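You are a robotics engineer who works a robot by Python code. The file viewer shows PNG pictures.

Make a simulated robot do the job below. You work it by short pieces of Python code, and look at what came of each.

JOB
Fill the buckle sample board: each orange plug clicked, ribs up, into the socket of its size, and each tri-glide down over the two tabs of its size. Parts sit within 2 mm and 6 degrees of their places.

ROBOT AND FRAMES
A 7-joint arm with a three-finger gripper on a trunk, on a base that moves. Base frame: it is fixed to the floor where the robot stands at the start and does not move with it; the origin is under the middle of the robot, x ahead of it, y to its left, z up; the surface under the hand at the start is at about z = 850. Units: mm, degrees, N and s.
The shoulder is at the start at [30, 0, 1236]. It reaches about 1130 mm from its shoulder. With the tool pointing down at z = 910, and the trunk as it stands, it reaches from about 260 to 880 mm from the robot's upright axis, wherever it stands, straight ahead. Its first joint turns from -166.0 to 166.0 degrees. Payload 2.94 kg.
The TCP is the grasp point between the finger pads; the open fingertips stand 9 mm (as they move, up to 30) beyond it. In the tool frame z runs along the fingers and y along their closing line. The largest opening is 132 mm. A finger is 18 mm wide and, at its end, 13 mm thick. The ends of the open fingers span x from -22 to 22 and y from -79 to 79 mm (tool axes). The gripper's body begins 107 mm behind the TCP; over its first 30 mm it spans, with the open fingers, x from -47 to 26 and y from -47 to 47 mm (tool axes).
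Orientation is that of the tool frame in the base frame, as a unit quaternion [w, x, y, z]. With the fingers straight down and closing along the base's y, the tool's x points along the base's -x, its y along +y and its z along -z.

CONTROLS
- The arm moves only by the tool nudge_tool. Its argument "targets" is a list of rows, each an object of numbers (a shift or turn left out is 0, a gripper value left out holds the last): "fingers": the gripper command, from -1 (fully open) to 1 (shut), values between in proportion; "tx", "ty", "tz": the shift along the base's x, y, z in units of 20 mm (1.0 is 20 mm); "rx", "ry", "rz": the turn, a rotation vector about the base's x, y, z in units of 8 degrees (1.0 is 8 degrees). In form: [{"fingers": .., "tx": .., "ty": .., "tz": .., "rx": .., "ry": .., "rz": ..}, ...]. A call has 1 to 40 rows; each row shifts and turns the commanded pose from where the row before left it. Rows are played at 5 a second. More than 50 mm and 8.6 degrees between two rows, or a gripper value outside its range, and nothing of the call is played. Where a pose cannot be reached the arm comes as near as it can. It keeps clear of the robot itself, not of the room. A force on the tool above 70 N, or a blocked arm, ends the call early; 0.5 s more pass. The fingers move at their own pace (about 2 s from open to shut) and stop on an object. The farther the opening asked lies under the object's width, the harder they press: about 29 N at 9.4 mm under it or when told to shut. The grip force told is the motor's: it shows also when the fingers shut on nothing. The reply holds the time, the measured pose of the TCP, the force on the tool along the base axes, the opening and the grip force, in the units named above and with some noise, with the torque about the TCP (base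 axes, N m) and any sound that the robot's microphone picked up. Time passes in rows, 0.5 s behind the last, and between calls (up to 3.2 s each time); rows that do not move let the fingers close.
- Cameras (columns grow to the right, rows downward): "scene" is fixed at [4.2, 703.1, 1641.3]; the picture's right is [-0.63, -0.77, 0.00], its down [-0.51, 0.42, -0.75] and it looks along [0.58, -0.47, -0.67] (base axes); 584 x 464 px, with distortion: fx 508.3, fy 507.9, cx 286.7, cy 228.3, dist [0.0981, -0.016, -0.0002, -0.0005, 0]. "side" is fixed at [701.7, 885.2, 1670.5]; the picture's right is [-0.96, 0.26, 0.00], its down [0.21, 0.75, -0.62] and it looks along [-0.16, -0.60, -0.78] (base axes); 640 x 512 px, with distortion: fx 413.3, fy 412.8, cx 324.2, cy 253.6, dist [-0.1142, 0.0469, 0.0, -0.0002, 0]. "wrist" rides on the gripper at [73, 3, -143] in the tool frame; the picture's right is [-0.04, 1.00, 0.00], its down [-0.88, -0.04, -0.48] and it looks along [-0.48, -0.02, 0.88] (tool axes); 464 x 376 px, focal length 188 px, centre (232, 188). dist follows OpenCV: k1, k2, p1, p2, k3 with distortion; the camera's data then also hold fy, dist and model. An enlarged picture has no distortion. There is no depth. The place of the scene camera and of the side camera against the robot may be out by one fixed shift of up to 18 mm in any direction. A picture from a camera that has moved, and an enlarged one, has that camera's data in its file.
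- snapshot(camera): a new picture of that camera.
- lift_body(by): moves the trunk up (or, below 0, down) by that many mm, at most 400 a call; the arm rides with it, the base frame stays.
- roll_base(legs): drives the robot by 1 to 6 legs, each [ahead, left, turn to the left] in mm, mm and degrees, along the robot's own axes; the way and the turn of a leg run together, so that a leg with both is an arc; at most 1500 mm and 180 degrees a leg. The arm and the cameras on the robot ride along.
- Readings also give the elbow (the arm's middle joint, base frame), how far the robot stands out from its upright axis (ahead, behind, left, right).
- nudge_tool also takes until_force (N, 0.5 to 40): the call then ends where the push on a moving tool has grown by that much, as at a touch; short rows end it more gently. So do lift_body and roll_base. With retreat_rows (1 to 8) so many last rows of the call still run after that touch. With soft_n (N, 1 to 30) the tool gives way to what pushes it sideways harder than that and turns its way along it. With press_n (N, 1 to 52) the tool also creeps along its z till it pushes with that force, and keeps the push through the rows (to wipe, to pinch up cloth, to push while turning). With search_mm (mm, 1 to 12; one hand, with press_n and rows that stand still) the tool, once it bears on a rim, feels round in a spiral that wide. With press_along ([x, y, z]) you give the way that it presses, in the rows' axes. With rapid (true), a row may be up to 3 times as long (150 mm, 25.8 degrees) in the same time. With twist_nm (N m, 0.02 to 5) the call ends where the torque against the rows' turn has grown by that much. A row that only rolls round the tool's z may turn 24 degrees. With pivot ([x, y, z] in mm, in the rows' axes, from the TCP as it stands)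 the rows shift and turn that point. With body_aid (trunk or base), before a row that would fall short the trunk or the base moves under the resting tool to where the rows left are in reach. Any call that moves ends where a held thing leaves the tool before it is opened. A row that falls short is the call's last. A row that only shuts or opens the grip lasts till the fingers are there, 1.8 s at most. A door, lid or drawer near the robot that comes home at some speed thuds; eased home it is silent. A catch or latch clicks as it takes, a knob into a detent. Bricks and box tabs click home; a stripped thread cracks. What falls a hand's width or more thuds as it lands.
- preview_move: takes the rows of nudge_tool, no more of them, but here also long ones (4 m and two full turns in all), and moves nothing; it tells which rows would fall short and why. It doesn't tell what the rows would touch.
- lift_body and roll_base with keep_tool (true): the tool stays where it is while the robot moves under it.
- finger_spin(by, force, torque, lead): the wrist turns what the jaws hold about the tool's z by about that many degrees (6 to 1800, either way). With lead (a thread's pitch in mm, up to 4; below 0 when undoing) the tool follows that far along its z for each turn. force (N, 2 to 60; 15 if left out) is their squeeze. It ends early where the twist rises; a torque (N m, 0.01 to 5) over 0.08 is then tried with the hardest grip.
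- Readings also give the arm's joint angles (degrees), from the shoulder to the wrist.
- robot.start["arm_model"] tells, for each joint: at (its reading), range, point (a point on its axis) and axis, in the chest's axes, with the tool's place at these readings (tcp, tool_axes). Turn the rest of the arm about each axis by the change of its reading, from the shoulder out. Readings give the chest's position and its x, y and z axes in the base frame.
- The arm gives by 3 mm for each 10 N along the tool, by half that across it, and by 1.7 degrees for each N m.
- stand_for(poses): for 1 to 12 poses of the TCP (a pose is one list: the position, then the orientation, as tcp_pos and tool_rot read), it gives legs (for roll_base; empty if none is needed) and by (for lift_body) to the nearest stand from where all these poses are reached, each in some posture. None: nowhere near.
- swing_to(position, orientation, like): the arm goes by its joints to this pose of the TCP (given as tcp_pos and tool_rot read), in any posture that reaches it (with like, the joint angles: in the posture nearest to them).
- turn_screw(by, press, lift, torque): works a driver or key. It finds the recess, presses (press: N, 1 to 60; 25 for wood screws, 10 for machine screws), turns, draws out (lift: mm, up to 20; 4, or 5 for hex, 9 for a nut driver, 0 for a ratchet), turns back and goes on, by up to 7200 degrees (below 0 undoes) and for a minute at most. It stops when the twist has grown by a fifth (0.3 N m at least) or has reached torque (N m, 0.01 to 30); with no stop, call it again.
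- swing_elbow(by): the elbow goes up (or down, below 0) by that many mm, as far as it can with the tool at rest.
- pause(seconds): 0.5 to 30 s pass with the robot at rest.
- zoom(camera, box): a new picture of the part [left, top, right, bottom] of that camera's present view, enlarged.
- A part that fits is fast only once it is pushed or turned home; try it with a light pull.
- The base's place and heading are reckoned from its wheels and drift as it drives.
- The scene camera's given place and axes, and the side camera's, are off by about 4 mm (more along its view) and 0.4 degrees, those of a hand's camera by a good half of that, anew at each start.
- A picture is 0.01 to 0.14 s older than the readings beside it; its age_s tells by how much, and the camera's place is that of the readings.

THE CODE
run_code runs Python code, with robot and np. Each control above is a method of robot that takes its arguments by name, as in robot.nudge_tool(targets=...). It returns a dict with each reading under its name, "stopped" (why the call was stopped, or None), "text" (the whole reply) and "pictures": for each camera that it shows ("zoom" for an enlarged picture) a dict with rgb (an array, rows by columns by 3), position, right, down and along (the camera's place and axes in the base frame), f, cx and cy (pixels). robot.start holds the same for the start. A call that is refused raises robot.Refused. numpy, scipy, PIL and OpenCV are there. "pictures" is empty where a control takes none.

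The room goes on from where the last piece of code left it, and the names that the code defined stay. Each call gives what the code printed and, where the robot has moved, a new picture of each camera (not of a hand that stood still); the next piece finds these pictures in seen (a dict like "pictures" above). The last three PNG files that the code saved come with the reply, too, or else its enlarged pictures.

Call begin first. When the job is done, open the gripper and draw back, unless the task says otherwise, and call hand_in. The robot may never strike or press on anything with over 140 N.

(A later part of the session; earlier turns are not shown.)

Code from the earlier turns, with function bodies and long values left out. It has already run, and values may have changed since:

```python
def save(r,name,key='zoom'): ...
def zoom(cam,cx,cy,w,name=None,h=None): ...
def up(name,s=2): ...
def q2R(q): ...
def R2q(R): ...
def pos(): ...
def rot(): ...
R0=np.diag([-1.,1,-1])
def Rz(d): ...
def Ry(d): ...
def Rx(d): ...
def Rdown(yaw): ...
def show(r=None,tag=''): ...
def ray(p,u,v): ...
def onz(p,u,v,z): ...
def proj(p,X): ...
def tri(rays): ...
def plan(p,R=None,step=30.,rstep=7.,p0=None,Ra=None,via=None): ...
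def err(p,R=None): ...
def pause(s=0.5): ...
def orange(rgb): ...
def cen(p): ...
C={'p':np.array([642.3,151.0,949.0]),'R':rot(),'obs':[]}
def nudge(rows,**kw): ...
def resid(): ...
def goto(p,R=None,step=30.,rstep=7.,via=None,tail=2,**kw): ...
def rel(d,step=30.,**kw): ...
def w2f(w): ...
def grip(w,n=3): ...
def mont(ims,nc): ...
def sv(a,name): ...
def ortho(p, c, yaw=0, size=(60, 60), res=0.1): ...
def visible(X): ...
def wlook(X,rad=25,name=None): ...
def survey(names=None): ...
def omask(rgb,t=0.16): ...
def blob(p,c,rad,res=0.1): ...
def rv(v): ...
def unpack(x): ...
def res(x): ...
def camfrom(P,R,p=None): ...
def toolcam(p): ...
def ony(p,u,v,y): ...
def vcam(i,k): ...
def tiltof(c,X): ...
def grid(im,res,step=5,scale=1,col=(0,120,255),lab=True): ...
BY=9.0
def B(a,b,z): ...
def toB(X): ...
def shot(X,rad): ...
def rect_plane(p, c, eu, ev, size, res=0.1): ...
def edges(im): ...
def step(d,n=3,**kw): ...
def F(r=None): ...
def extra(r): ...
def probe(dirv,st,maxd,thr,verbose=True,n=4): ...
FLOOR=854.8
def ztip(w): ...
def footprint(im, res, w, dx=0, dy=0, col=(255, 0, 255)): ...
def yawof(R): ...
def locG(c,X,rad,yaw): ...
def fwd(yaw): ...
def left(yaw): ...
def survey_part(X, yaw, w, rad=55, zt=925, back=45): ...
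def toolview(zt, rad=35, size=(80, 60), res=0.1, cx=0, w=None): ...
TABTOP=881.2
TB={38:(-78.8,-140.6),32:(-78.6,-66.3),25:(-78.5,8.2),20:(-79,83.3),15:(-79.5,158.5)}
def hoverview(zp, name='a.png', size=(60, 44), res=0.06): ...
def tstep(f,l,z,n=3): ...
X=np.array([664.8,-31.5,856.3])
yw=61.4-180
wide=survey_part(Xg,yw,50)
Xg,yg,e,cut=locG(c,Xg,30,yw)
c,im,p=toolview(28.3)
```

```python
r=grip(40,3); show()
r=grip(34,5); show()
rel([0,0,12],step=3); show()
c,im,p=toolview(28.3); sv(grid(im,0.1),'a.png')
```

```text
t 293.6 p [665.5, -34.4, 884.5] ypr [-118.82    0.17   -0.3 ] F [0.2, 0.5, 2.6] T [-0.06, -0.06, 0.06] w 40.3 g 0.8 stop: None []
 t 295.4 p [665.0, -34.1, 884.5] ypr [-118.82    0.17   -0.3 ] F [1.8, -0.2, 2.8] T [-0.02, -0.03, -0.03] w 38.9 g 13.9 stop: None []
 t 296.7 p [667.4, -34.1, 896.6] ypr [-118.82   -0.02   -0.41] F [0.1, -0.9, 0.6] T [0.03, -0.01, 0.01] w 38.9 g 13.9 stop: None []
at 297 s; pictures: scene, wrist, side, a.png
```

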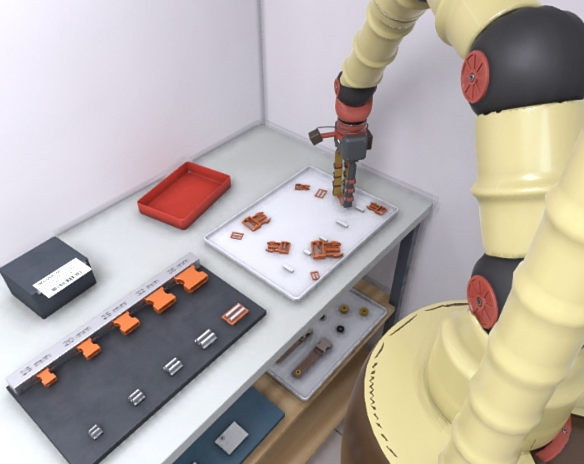

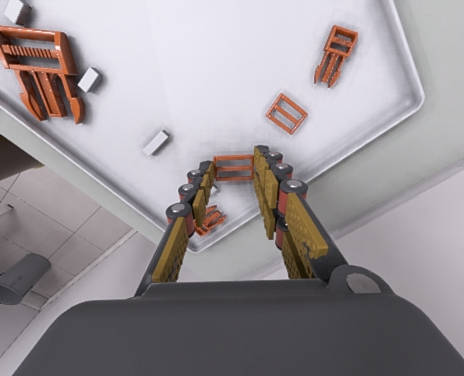

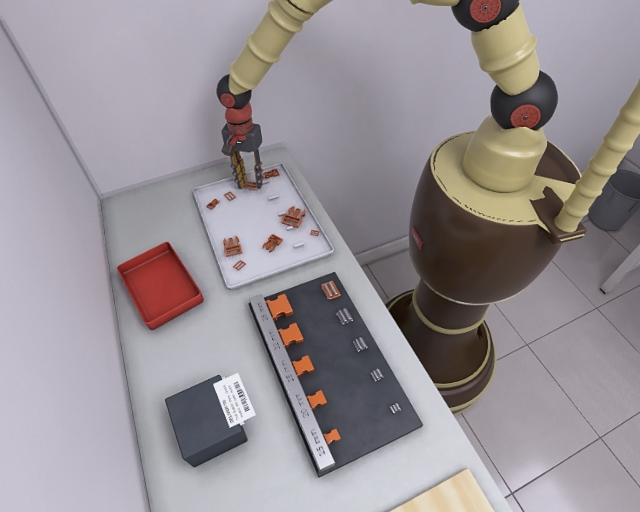

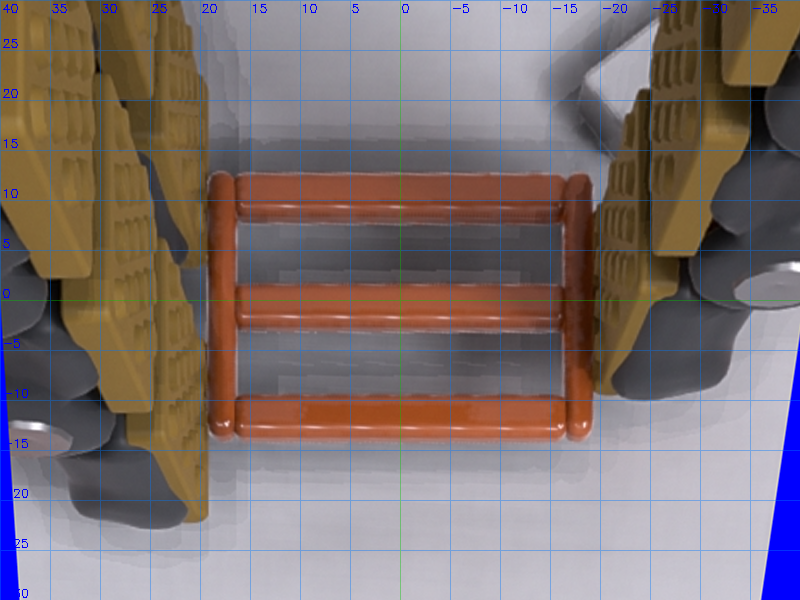

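```python
rel([0,0,60])
a,b=TB[32]
goto(B(a-0.2,b-0.6,960),Rdown(BY))
goto(B(a-0.2,b-0.6,914.5),Rdown(BY),step=10); pause(0.6); show(); print(resid())
def hoverview(zp,name='a.png',size=(50,36),res=0.06):
    zt=C['p'][2]-TABTOP
    p=wlook(C['p']+C['R']@np.array([0,0,zp]),size[0]/2); c=camfrom(np.zeros(3),R0,p)
    a=grid(ortho(c,[0,0,-zp],0,size,res)[0],res,2); b=grid(ortho(c,[0,0,-zt],0,size,res)[0],res,2)
    sv(mont([a,b],2),name); return c
TABTOP=882
c=hoverview(28.3)
```

```text
t 305.3 p [531.3, 452.9, 914.0] ypr [ 8.6  -0.09 -0.35] F [0.6, -0.1, 0.1] T [0.0, 0.04, -0.02] w 38.9 g 13.4 stop: None []
(array([-1.34,  1.3 , -0.5 ]), array([-0.33, -0.14, -0.4 ]))
at 305 s; pictures: scene, wrist, side, a.png
```

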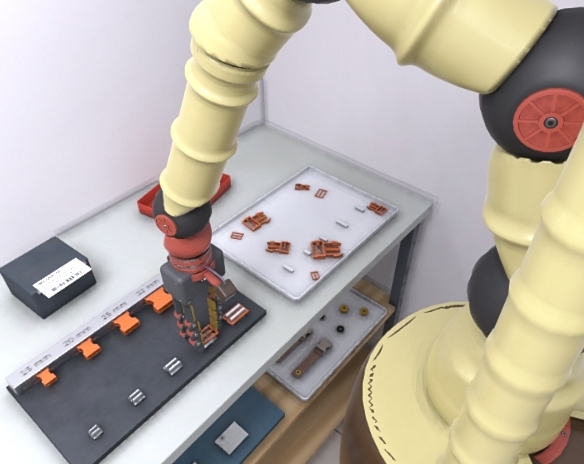

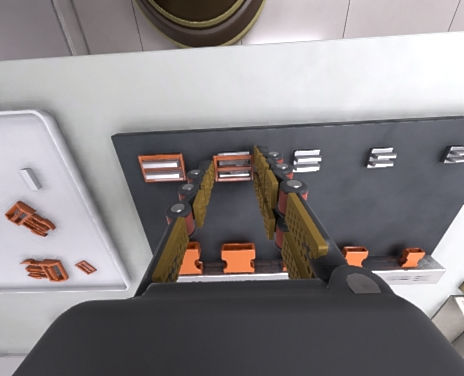

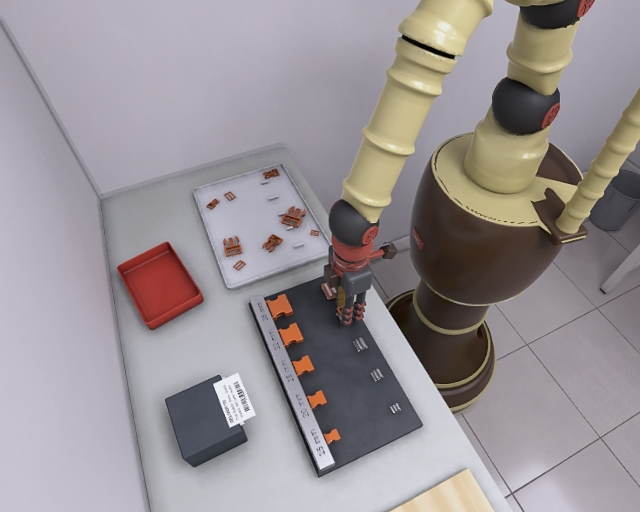

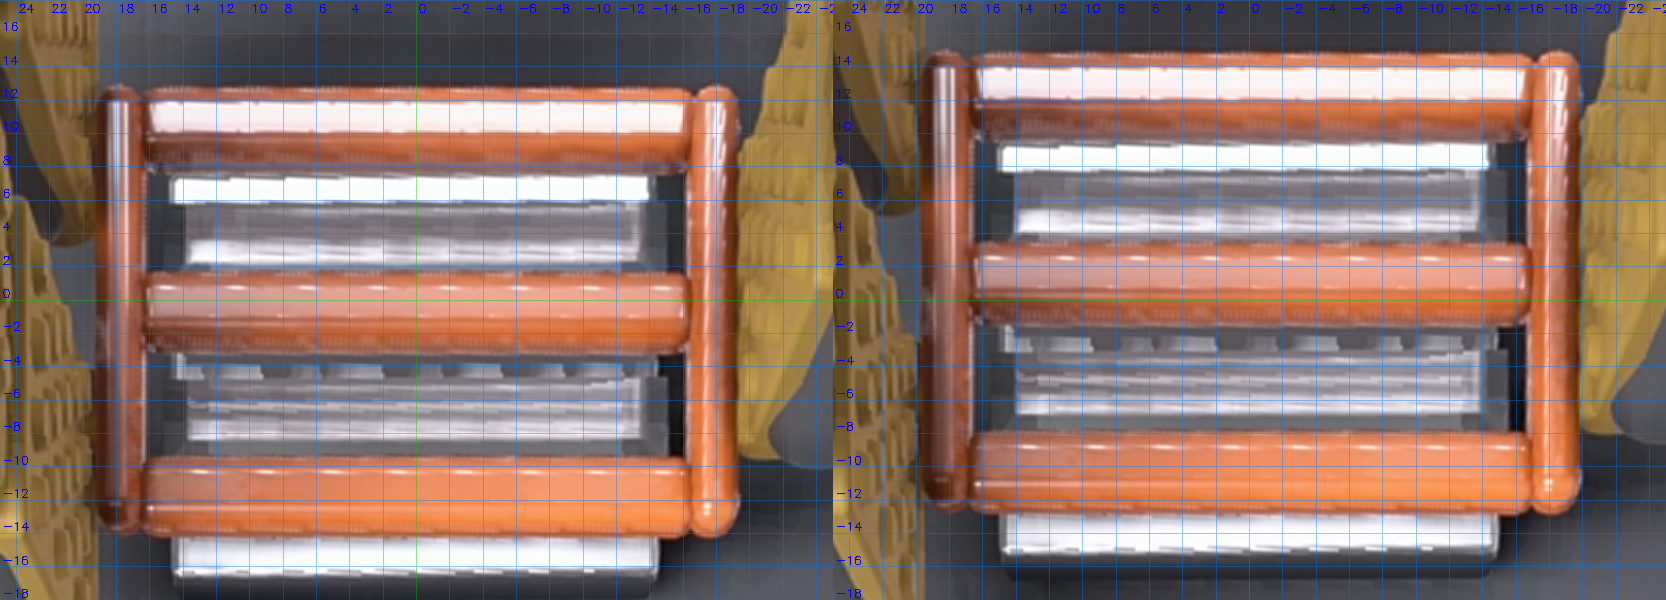

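```python
tstep(1.0,0,-2)
lg=probe([0,0,-1],1.0,13,2.5,n=3)
c=hoverview(28.3)
zoom('scene',205,330,97,'b.png')
```

```text
cmd [533.62 451.75 911.5 ] read [531.8 450.6 910.5] F [-0.27  0.15 -0.04] []
  cmd [533.62 451.75 910.5 ] read [532.  452.1 909.8] F [-0.11  0.09  0.31] []
  cmd [533.62 451.75 909.5 ] read [533.3 452.9 908.8] F [0.23 0.2  0.48] []
  cmd [533.62 451.75 908.5 ] read [532.9 454.3 908.8] F [-0.24  0.23  0.03] []
  cmd [533.62 451.75 907.5 ] read [532.5 451.1 908.5] F [ 0.51  0.37 -0.22] []
  cmd [533.62 451.75 906.5 ] read [532.5 451.  908.1] F [0.89 1.94 1.22] []
  cmd [533.62 451.75 905.5 ] read [533.1 452.4 903.6] F [-0.29  0.71  0.22] []
  cmd [533.62 451.75 904.5 ] read [533.1 452.2 903.1] F [-0.13  1.5   0.34] []
  cmd [533.62 451.75 903.5 ] read [533.5 452.1 903.1] F [-0.52  1.1   0.4 ] []
  cmd [533.62 451.75 902.5 ] read [532.4 451.  902.7] F [-0.32  1.89  0.43] []
  cmd [533.62 451.75 901.5 ] read [532.5 451.  902.2] F [-1.09  0.8   3.45] []
at 317 s; pictures: scene, wrist, side, a.png, b.png
```

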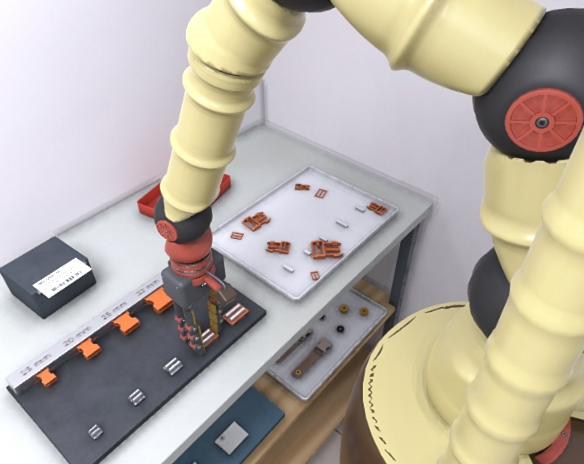

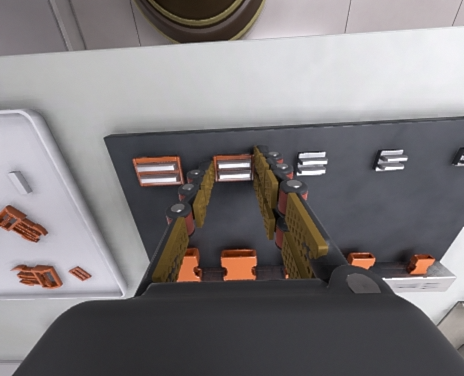

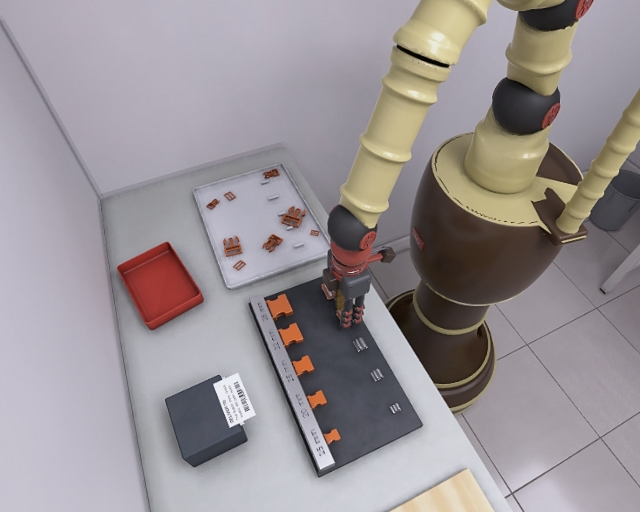

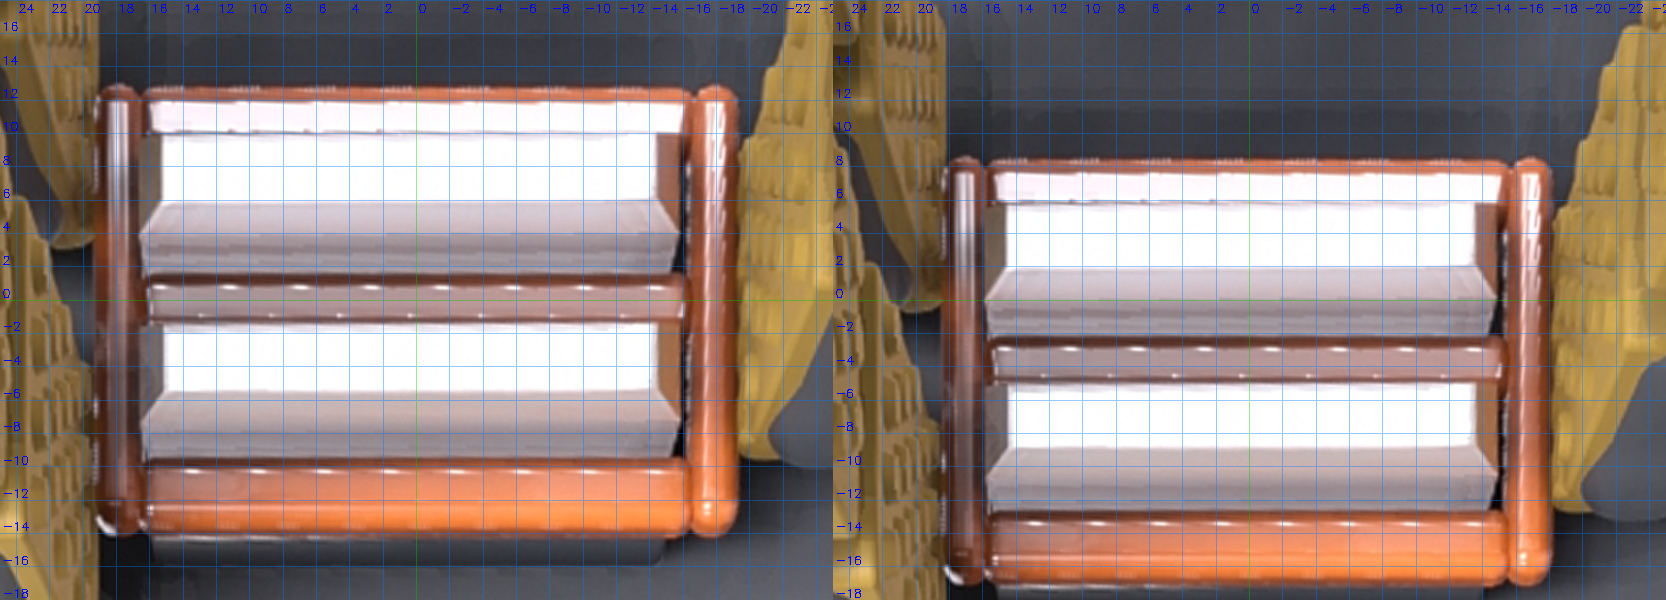

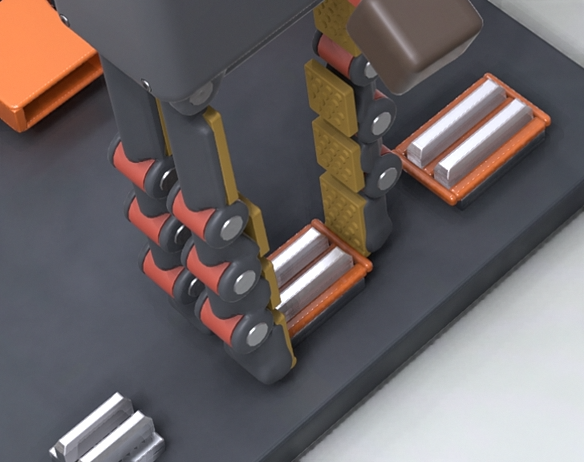

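```python
def releaseG(L):
    tstep(0,0,1.0); grip(L+8,5); show()
    rel([0,0,25],step=5); rel([0,0,40])
def approachG(X,yw,L,rad,name='a.png'):
    X=np.array(X,float)
    goto([X[0],X[1],970],Rdown(yw)); grip(132,1)
    wide=survey_part(X,yw,50); c=shot(X,rad)
    Xg,yg,e,cut=locG(c,X,rad,yw); print(Xg,yg,e,cut,resid())
    im=footprint(grid(ortho(wide,Xg,yg,(110,90),0.12)[0],0.12,10),0.12,L+8); sv(im,name)
    return Xg,yg
releaseG(39)
Xg,yg=approachG([732.3,-17.5,856.3],25.5,32,26)
```

```text
t 319.7 p [532.8, 451.1, 902.6] ypr [ 8.72 -0.09 -0.35] F [0.7, 0.2, -0.3] T [0.02, -0.01, 0.02] w 47.3 g 0.0 stop: None []
[734.68 -17.9  856.3 ] 25.600000000000115 [22.89 31.94] False (array([-0.52,  0.53, -2.2 ]), array([-0.25,  0.06, -0.07]))
at 331 s; pictures: scene, wrist, side, a.png
```

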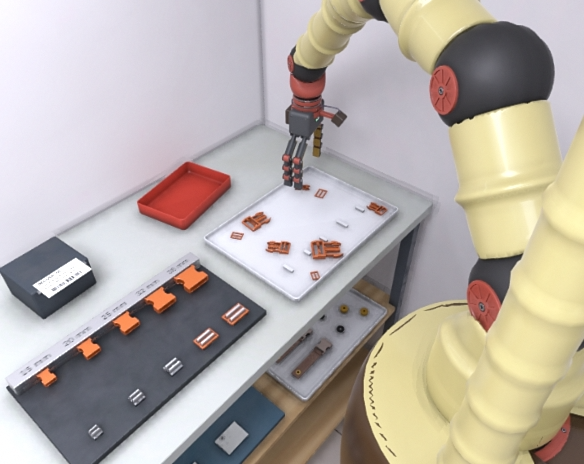

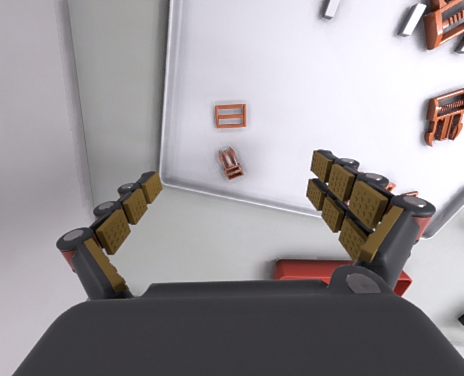

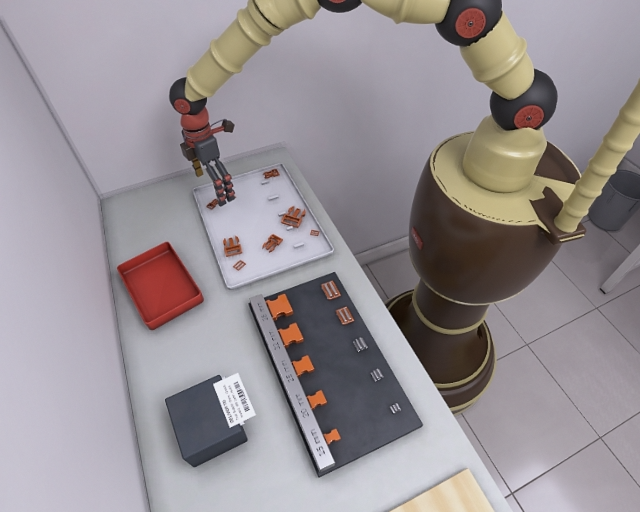

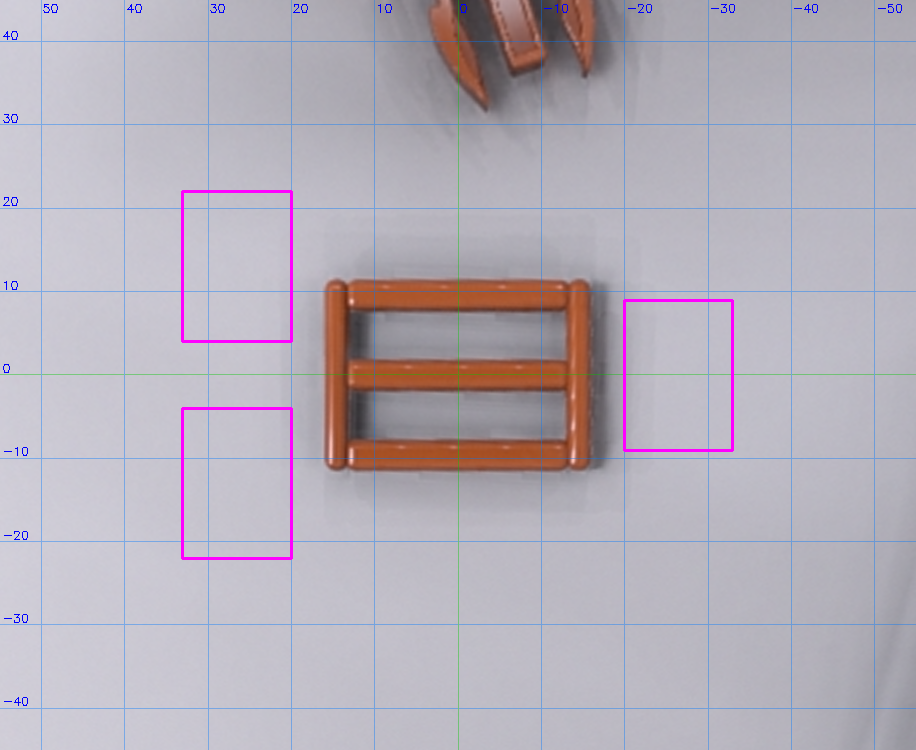

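```python
def pickG(Xg,yg,L,rad,gap=8):
    w=L+gap; zt=ztip(w)
    goto(np.r_[Xg[:2],915],Rdown(yg)); grip(w,3)
    goto(np.r_[Xg[:2],FLOOR+zt+7],Rdown(yg),step=10); pause(0.6)
    for it in range(2):
        h=C['p'][2]-856.3
        c,im,p=toolview(h,rad); o,y,e,cut=locG(c,[0,0,-h],rad,0); print('offset',o,y,e)
        if abs(e[1]-L)>1.5 or np.abs(o[:2]).max()>4: print('unexpected; stop'); sv(grid(im,0.1),'a.png'); return False
        if it==0: tstep(0.8*o[0],0.8*o[1],-2)
    if abs(o[1])>gap/2-1.8: tstep(0.7*o[0],0.7*o[1],0)
    tstep(0,0,-3)
    lg=probe([0,0,-1],0.6,4.2,1.5)
    if C['p'][2]>FLOOR+zt+1.2: print('touched early'); return False
    grip(L+1.2,3); show()
    grip(L-4.5,5); show()
    rel([0,0,12],step=3); show()
    c,im,p=toolview(28.0,rad,size=(60,44),res=0.07); sv(grid(im,0.07,2),'a.png'); return True
pickG(Xg,yg,32,26)
```

```text
offset [  0.41   1.9  -35.26] 0.19999999999997087 [23.39 31.7 ]
offset [ -0.34  -0.2  -33.26] 0.19999999999997087 [23.28 31.69]
  cmd [734.32 -16.39 885.96] read [734.5 -16.1 885.1] F [ 0.13  0.16 -0.11] []
  cmd [734.32 -16.39 885.36] read [733.5 -16.9 883.7] F [ 0.08 -0.41  0.23] []
  cmd [734.32 -16.39 884.76] read [733.6 -17.1 883.6] F [-0.32  0.39  1.72] []
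 t 344.0 p [733.3, -16.6, 883.5] ypr [25.29  0.03 -0.11] F [-1.4, 0.5, 2.6] T [0.12, 0.05, 0.02] w 33.2 g 0.0 stop: None []
 t 346.0 p [733.2, -16.8, 883.5] ypr [25.29  0.05 -0.22] F [-1.0, 1.3, 2.0] T [0.06, 0.06, 0.02] w 32.1 g 13.1 stop: None []
 t 347.4 p [733.2, -16.6, 895.1] ypr [25.29  0.05 -0.22] F [-1.1, 0.7, -0.4] T [-0.02, 0.02, -0.03] w 32.1 g 12.8 stop: None []
at 347 s; pictures: scene, wrist, side, a.png
```

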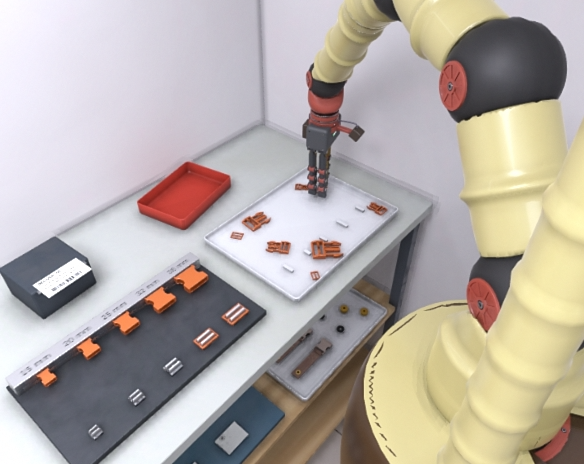

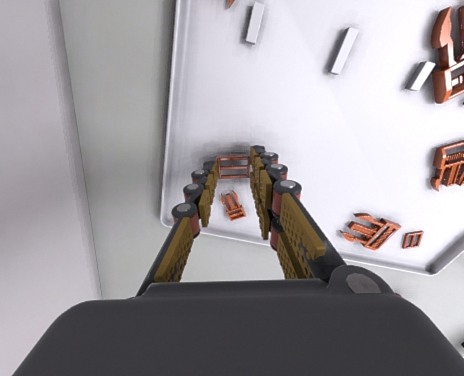

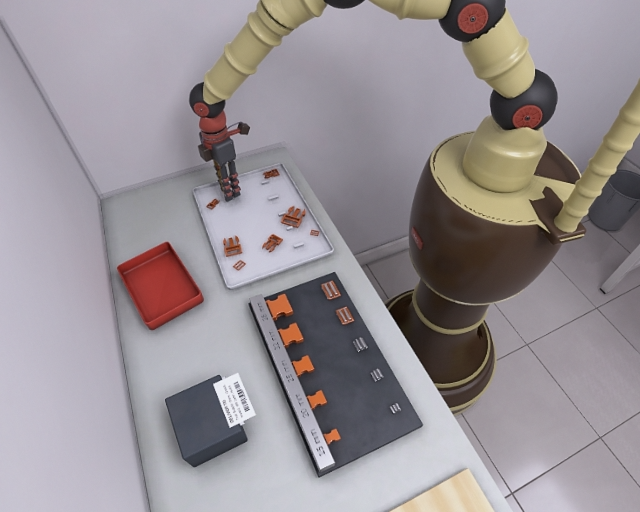

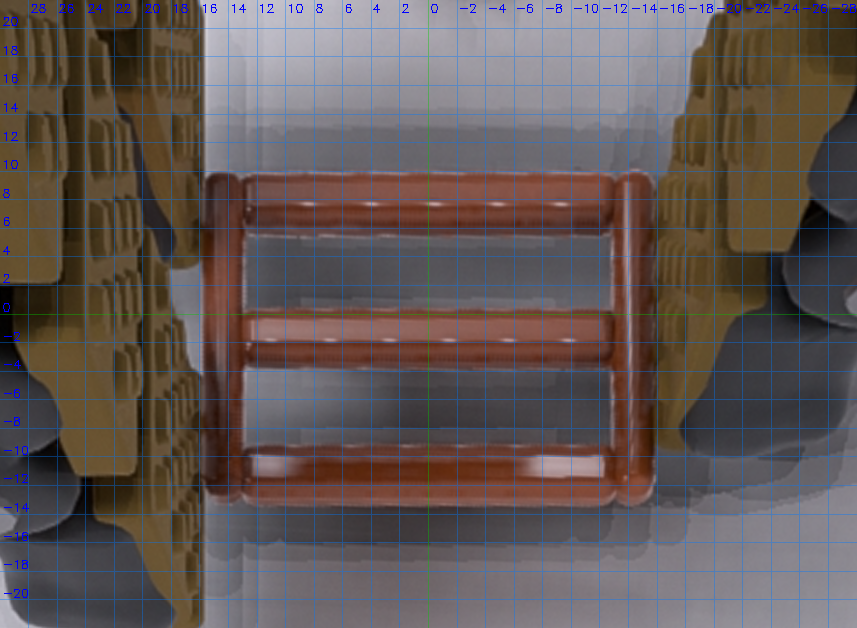

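```python
def carryG(s,fo,zp=28.0,zh=914.5,size=(44,32)):
    rel([0,0,60]); a,b=TB[s]
    goto(B(a-0.2-fo,b,960),Rdown(BY))
    goto(B(a-0.2-fo,b,zh),Rdown(BY),step=10); pause(0.6); show(); print(resid())
    return hoverview(zp,size=size,res=0.05)
c=carryG(25,-1.7)
```

```text
t 355.9 p [522.3, 527.1, 915.4] ypr [ 8.72  0.25 -0.21] F [0.5, -0.6, -0.2] T [0.01, 0.03, 0.01] w 32.1 g 12.8 stop: None []
(array([-0.37,  1.05,  0.9 ]), array([-0.25,  0.21, -0.28]))
at 356 s; pictures: scene, wrist, side, a.png
```

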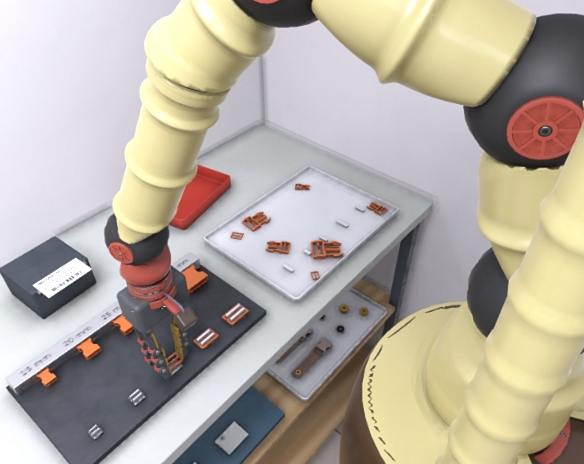

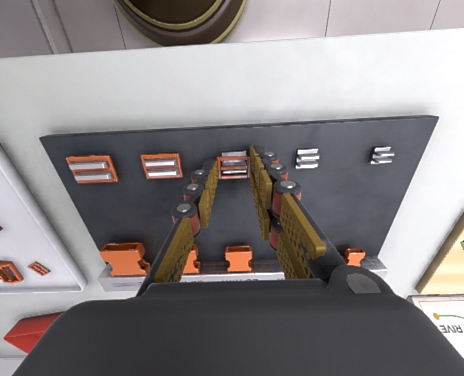

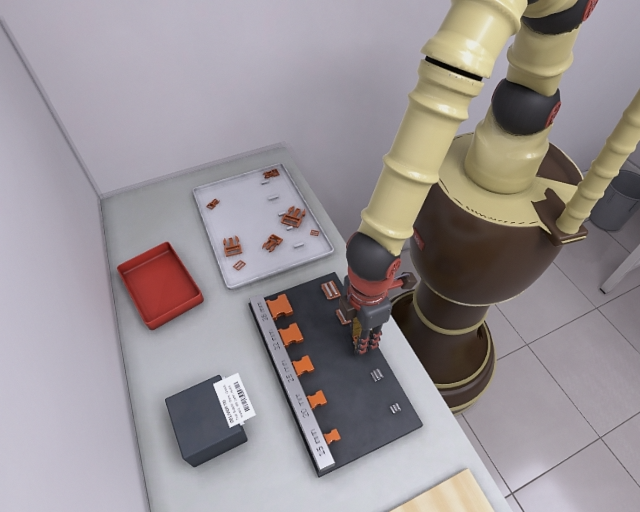

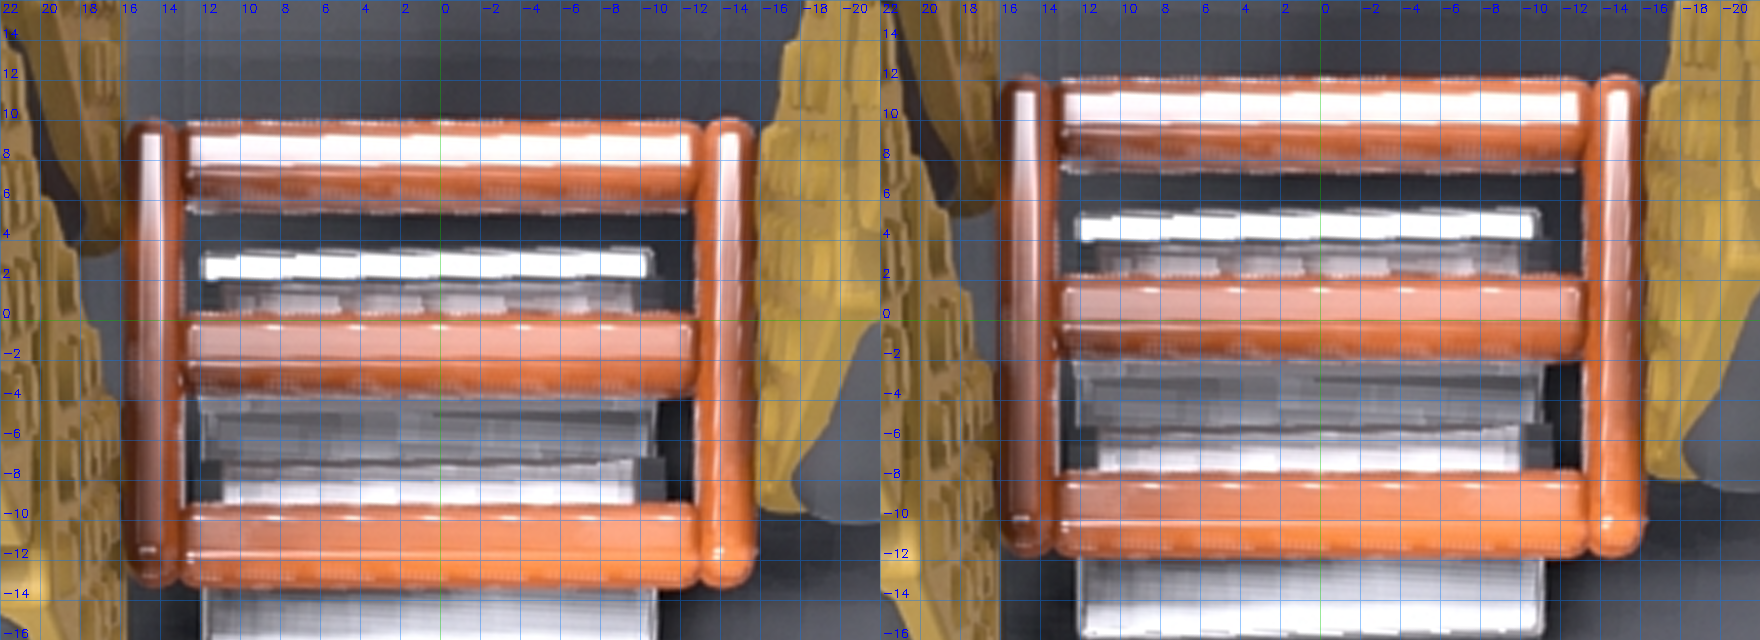

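```python
tstep(0,0.4,-2)
lg=probe([0,0,-1],1.0,13,2.5,n=3)
c=hoverview(28.0,size=(44,32),res=0.06)
zoom('scene',173,355,97,'b.png')
```

```text
cmd [522.6  526.45 911.5 ] read [522.  526.6 911.3] F [-0.17  0.05  0.02] []
  cmd [522.6  526.45 910.5 ] read [522.2 527.9 911.1] F [-0.43 -0.24 -0.43] []
  cmd [522.6  526.45 909.5 ] read [520.9 526.3 909.4] F [-0.34  0.05  0.16] []
  cmd [522.6  526.45 908.5 ] read [521.7 525.5 908.7] F [0.73 0.12 0.13] []
  cmd [522.6  526.45 907.5 ] read [522.  527.2 906.6] F [1.18 0.37 0.66] []
  cmd [522.6  526.45 906.5 ] read [522.4 527.8 906.2] F [ 0.66 -0.79  0.32] []
  cmd [522.6  526.45 905.5 ] read [522.4 526.2 905.9] F [1.05 0.58 0.15] []
  cmd [522.6  526.45 904.5 ] read [521.1 527.  903.9] F [1.62 0.64 0.75] []
  cmd [522.6  526.45 903.5 ] read [522.2 527.4 903.6] F [ 1.66 -0.13  0.01] []
  cmd [522.6  526.45 902.5 ] read [521.2 526.6 903.6] F [1.51 0.41 0.5 ] []
  cmd [522.6  526.45 901.5 ] read [522.4 526.6 901.7] F [0.72 1.62 2.18] []
  cmd [522.6  526.45 900.5 ] read [522.4 526.6 901.7] F [-0.07  0.57  4.98] []
at 368 s; pictures: scene, wrist, side, a.png, b.png
```

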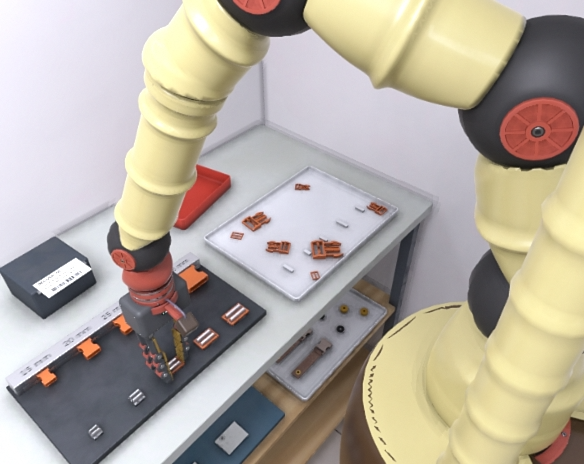

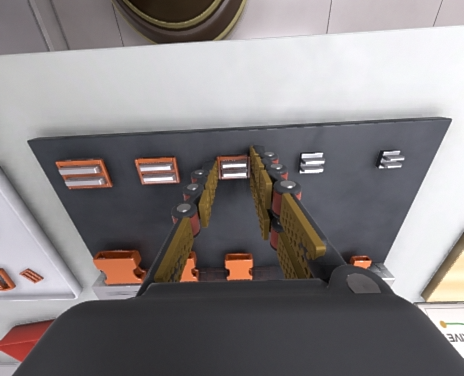

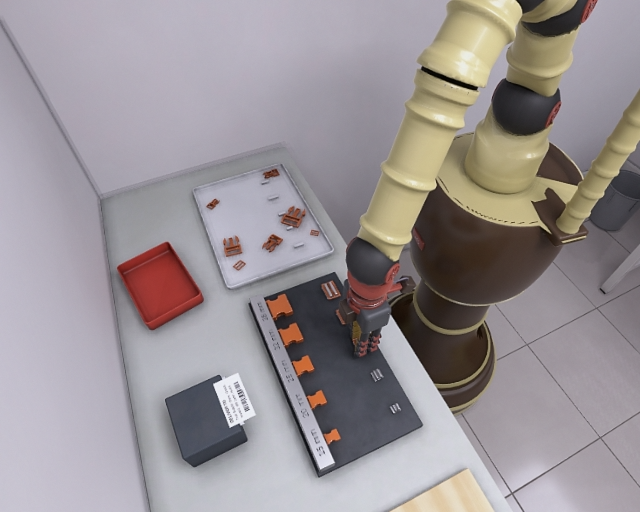

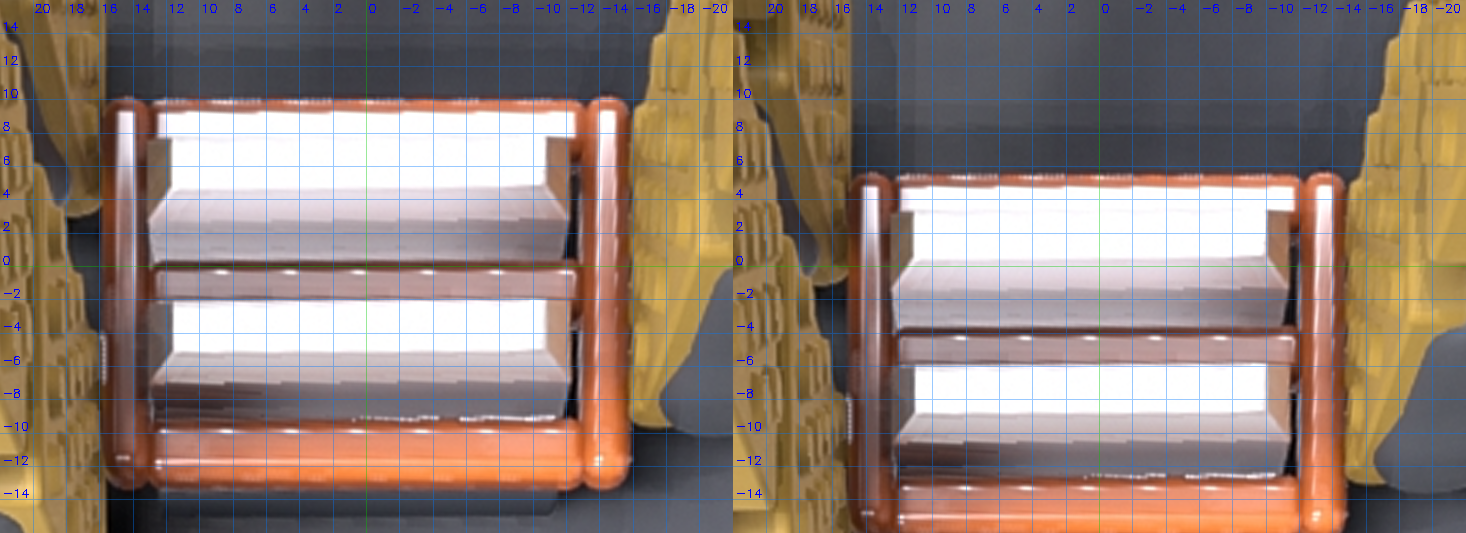

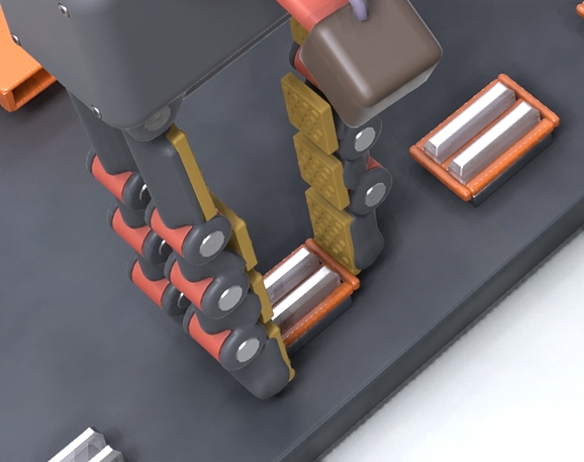

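```python
tstep(0,0,0.5); releaseG(32); TABTOP=880.5
Xg,yg=approachG([740.5,235.5,856.3],-53.6,26.7,22)
```

```text
t 372.2 p [522.5, 526.6, 901.4] ypr [ 8.72  0.02 -0.23] F [0.7, 0.2, 0.4] T [0.0, -0.01, -0.02] w 39.6 g 0.0 stop: None []
[741.94 236.91 856.3 ] -53.55000000000046 [20.   26.72] False (array([-1.6 , -0.28, -1.9 ]), array([-0.2 ,  0.36, -0.3 ]))
at 382 s; pictures: scene, wrist, side, a.png
```

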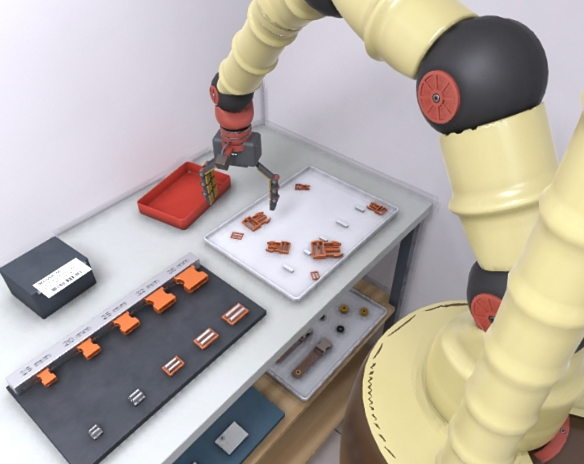

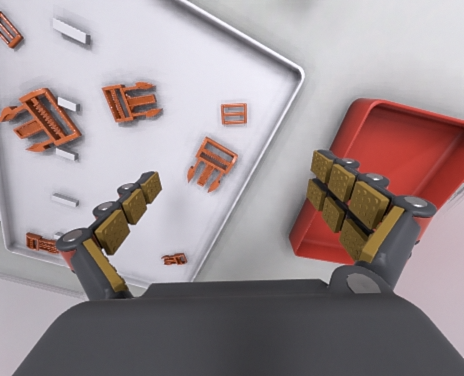

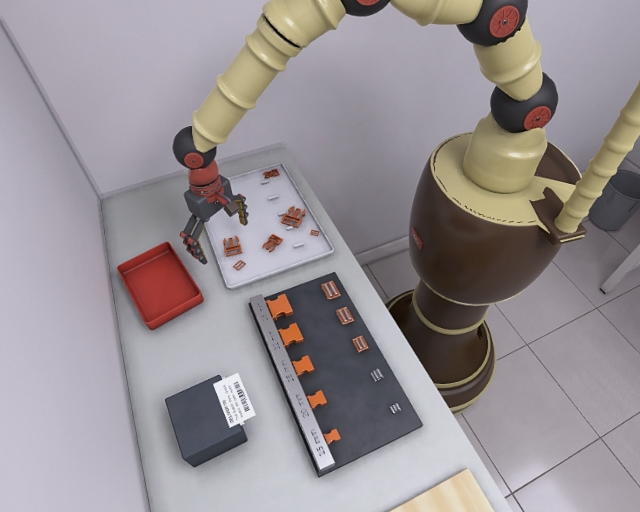

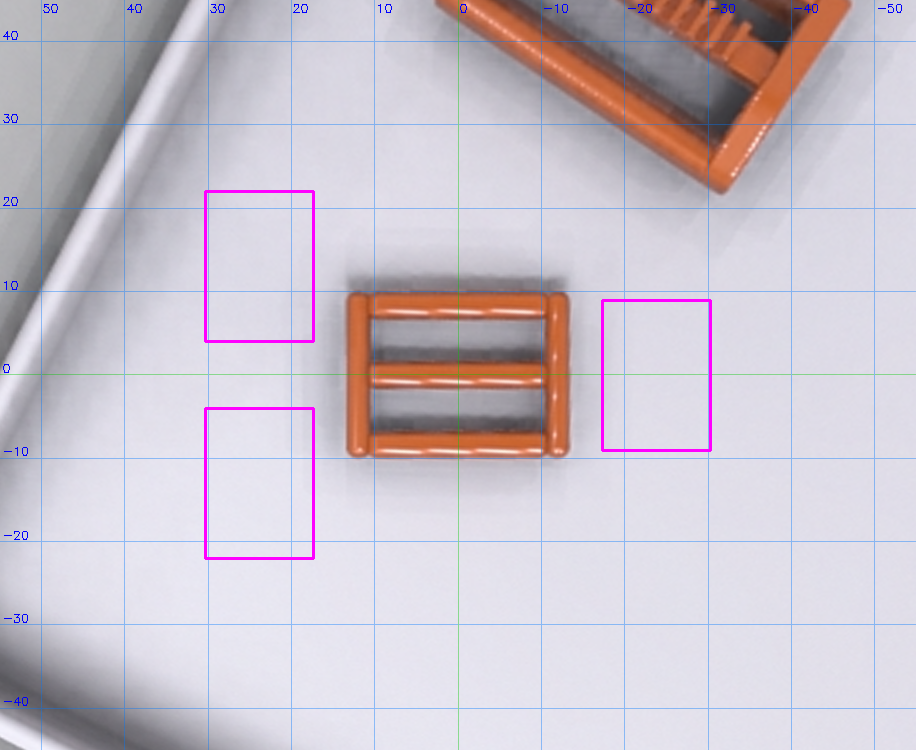

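```python
ok=pickG(Xg,yg,26.7,22); print(ok)
```

```text
offset [ -1.4   -0.1  -35.11] -2.842170943040401e-14 [20.3 26.3]
offset [ -0.6   -0.05 -33.11] -2.842170943040401e-14 [20.5 26.4]
  cmd [741.21 237.76 885.81] read [740.  237.6 884.3] F [-0.04  0.26 -0.12] []
  cmd [741.21 237.76 885.21] read [741.4 237.  884.3] F [ 0.06  0.16 -0.08] []
  cmd [741.21 237.76 884.61] read [741.2 237.3 884. ] F [ 0.75 -0.37  0.94] []
  cmd [741.21 237.76 884.01] read [741.1 237.3 884. ] F [ 0.68 -0.61  1.47] []
  cmd [741.21 237.76 883.41] read [741.3 237.3 883.9] F [-1.33  0.71  4.02] []
 t 397.6 p [742.0, 237.1, 884.5] ypr [-53.75   0.05  -0.15] F [1.5, 0.4, 3.4] T [0.08, -0.12, 0.0] w 27.7 g 0.3 stop: None []
 t 399.4 p [741.9, 237.1, 884.4] ypr [-54.    -0.21  -0.15] F [1.9, 0.4, 3.6] T [0.12, -0.04, -0.02] w 26.8 g 13.8 stop: None []
 t 400.7 p [740.3, 236.6, 894.0] ypr [-54.    -0.11  -0.46] F [0.6, -0.5, 0.3] T [0.0, -0.03, -0.03] w 26.8 g 14.4 stop: None []
True
at 401 s; pictures: scene, wrist, side, a.png
```

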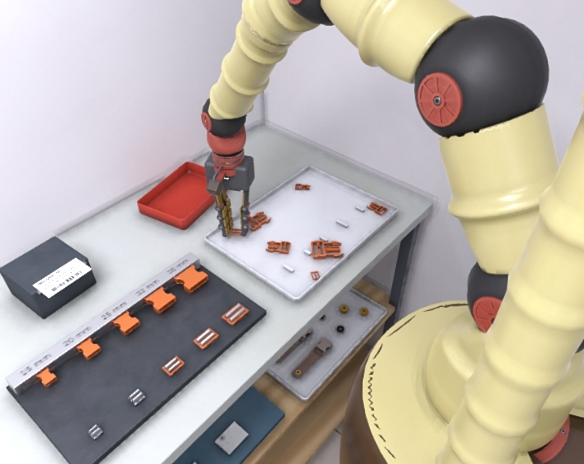

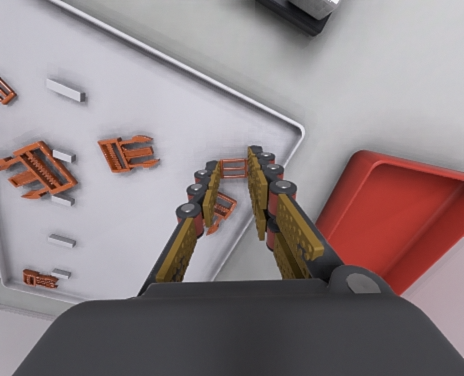

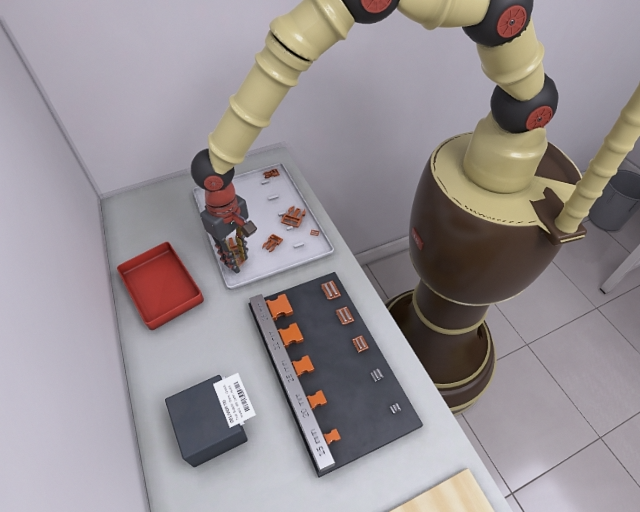

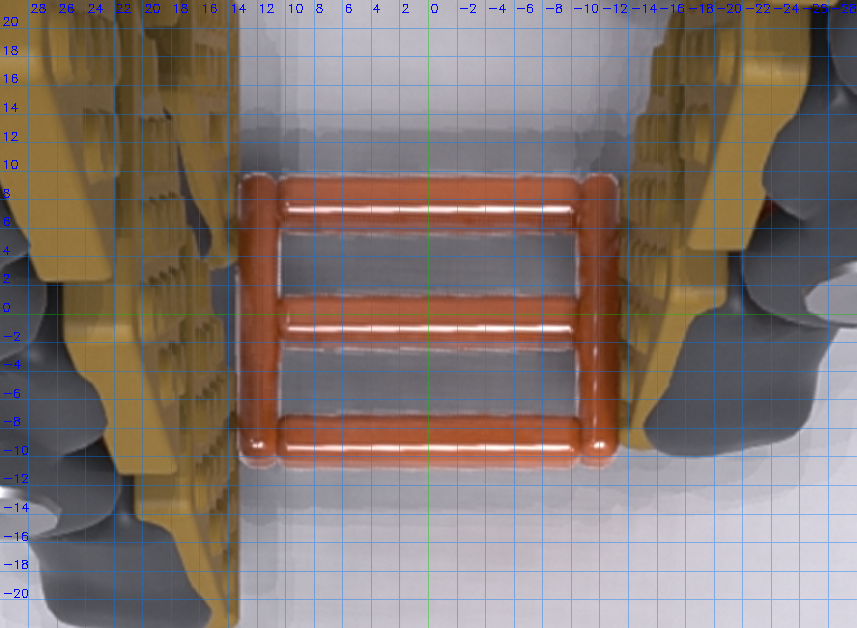

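```python
c=carryG(20,-0.5-0.6,zp=27.7,zh=913.5,size=(40,30))
```

```text
t 407.9 p [510.2, 600.1, 912.0] ypr [ 8.26  0.14 -0.33] F [-0.2, 0.6, 0.2] T [-0.01, 0.0, 0.02] w 26.8 g 14.0 stop: None []
(array([ 0.37,  0.04, -1.5 ]), array([-0.35,  0.09, -0.74]))
at 408 s; pictures: scene, wrist, side, a.png
```

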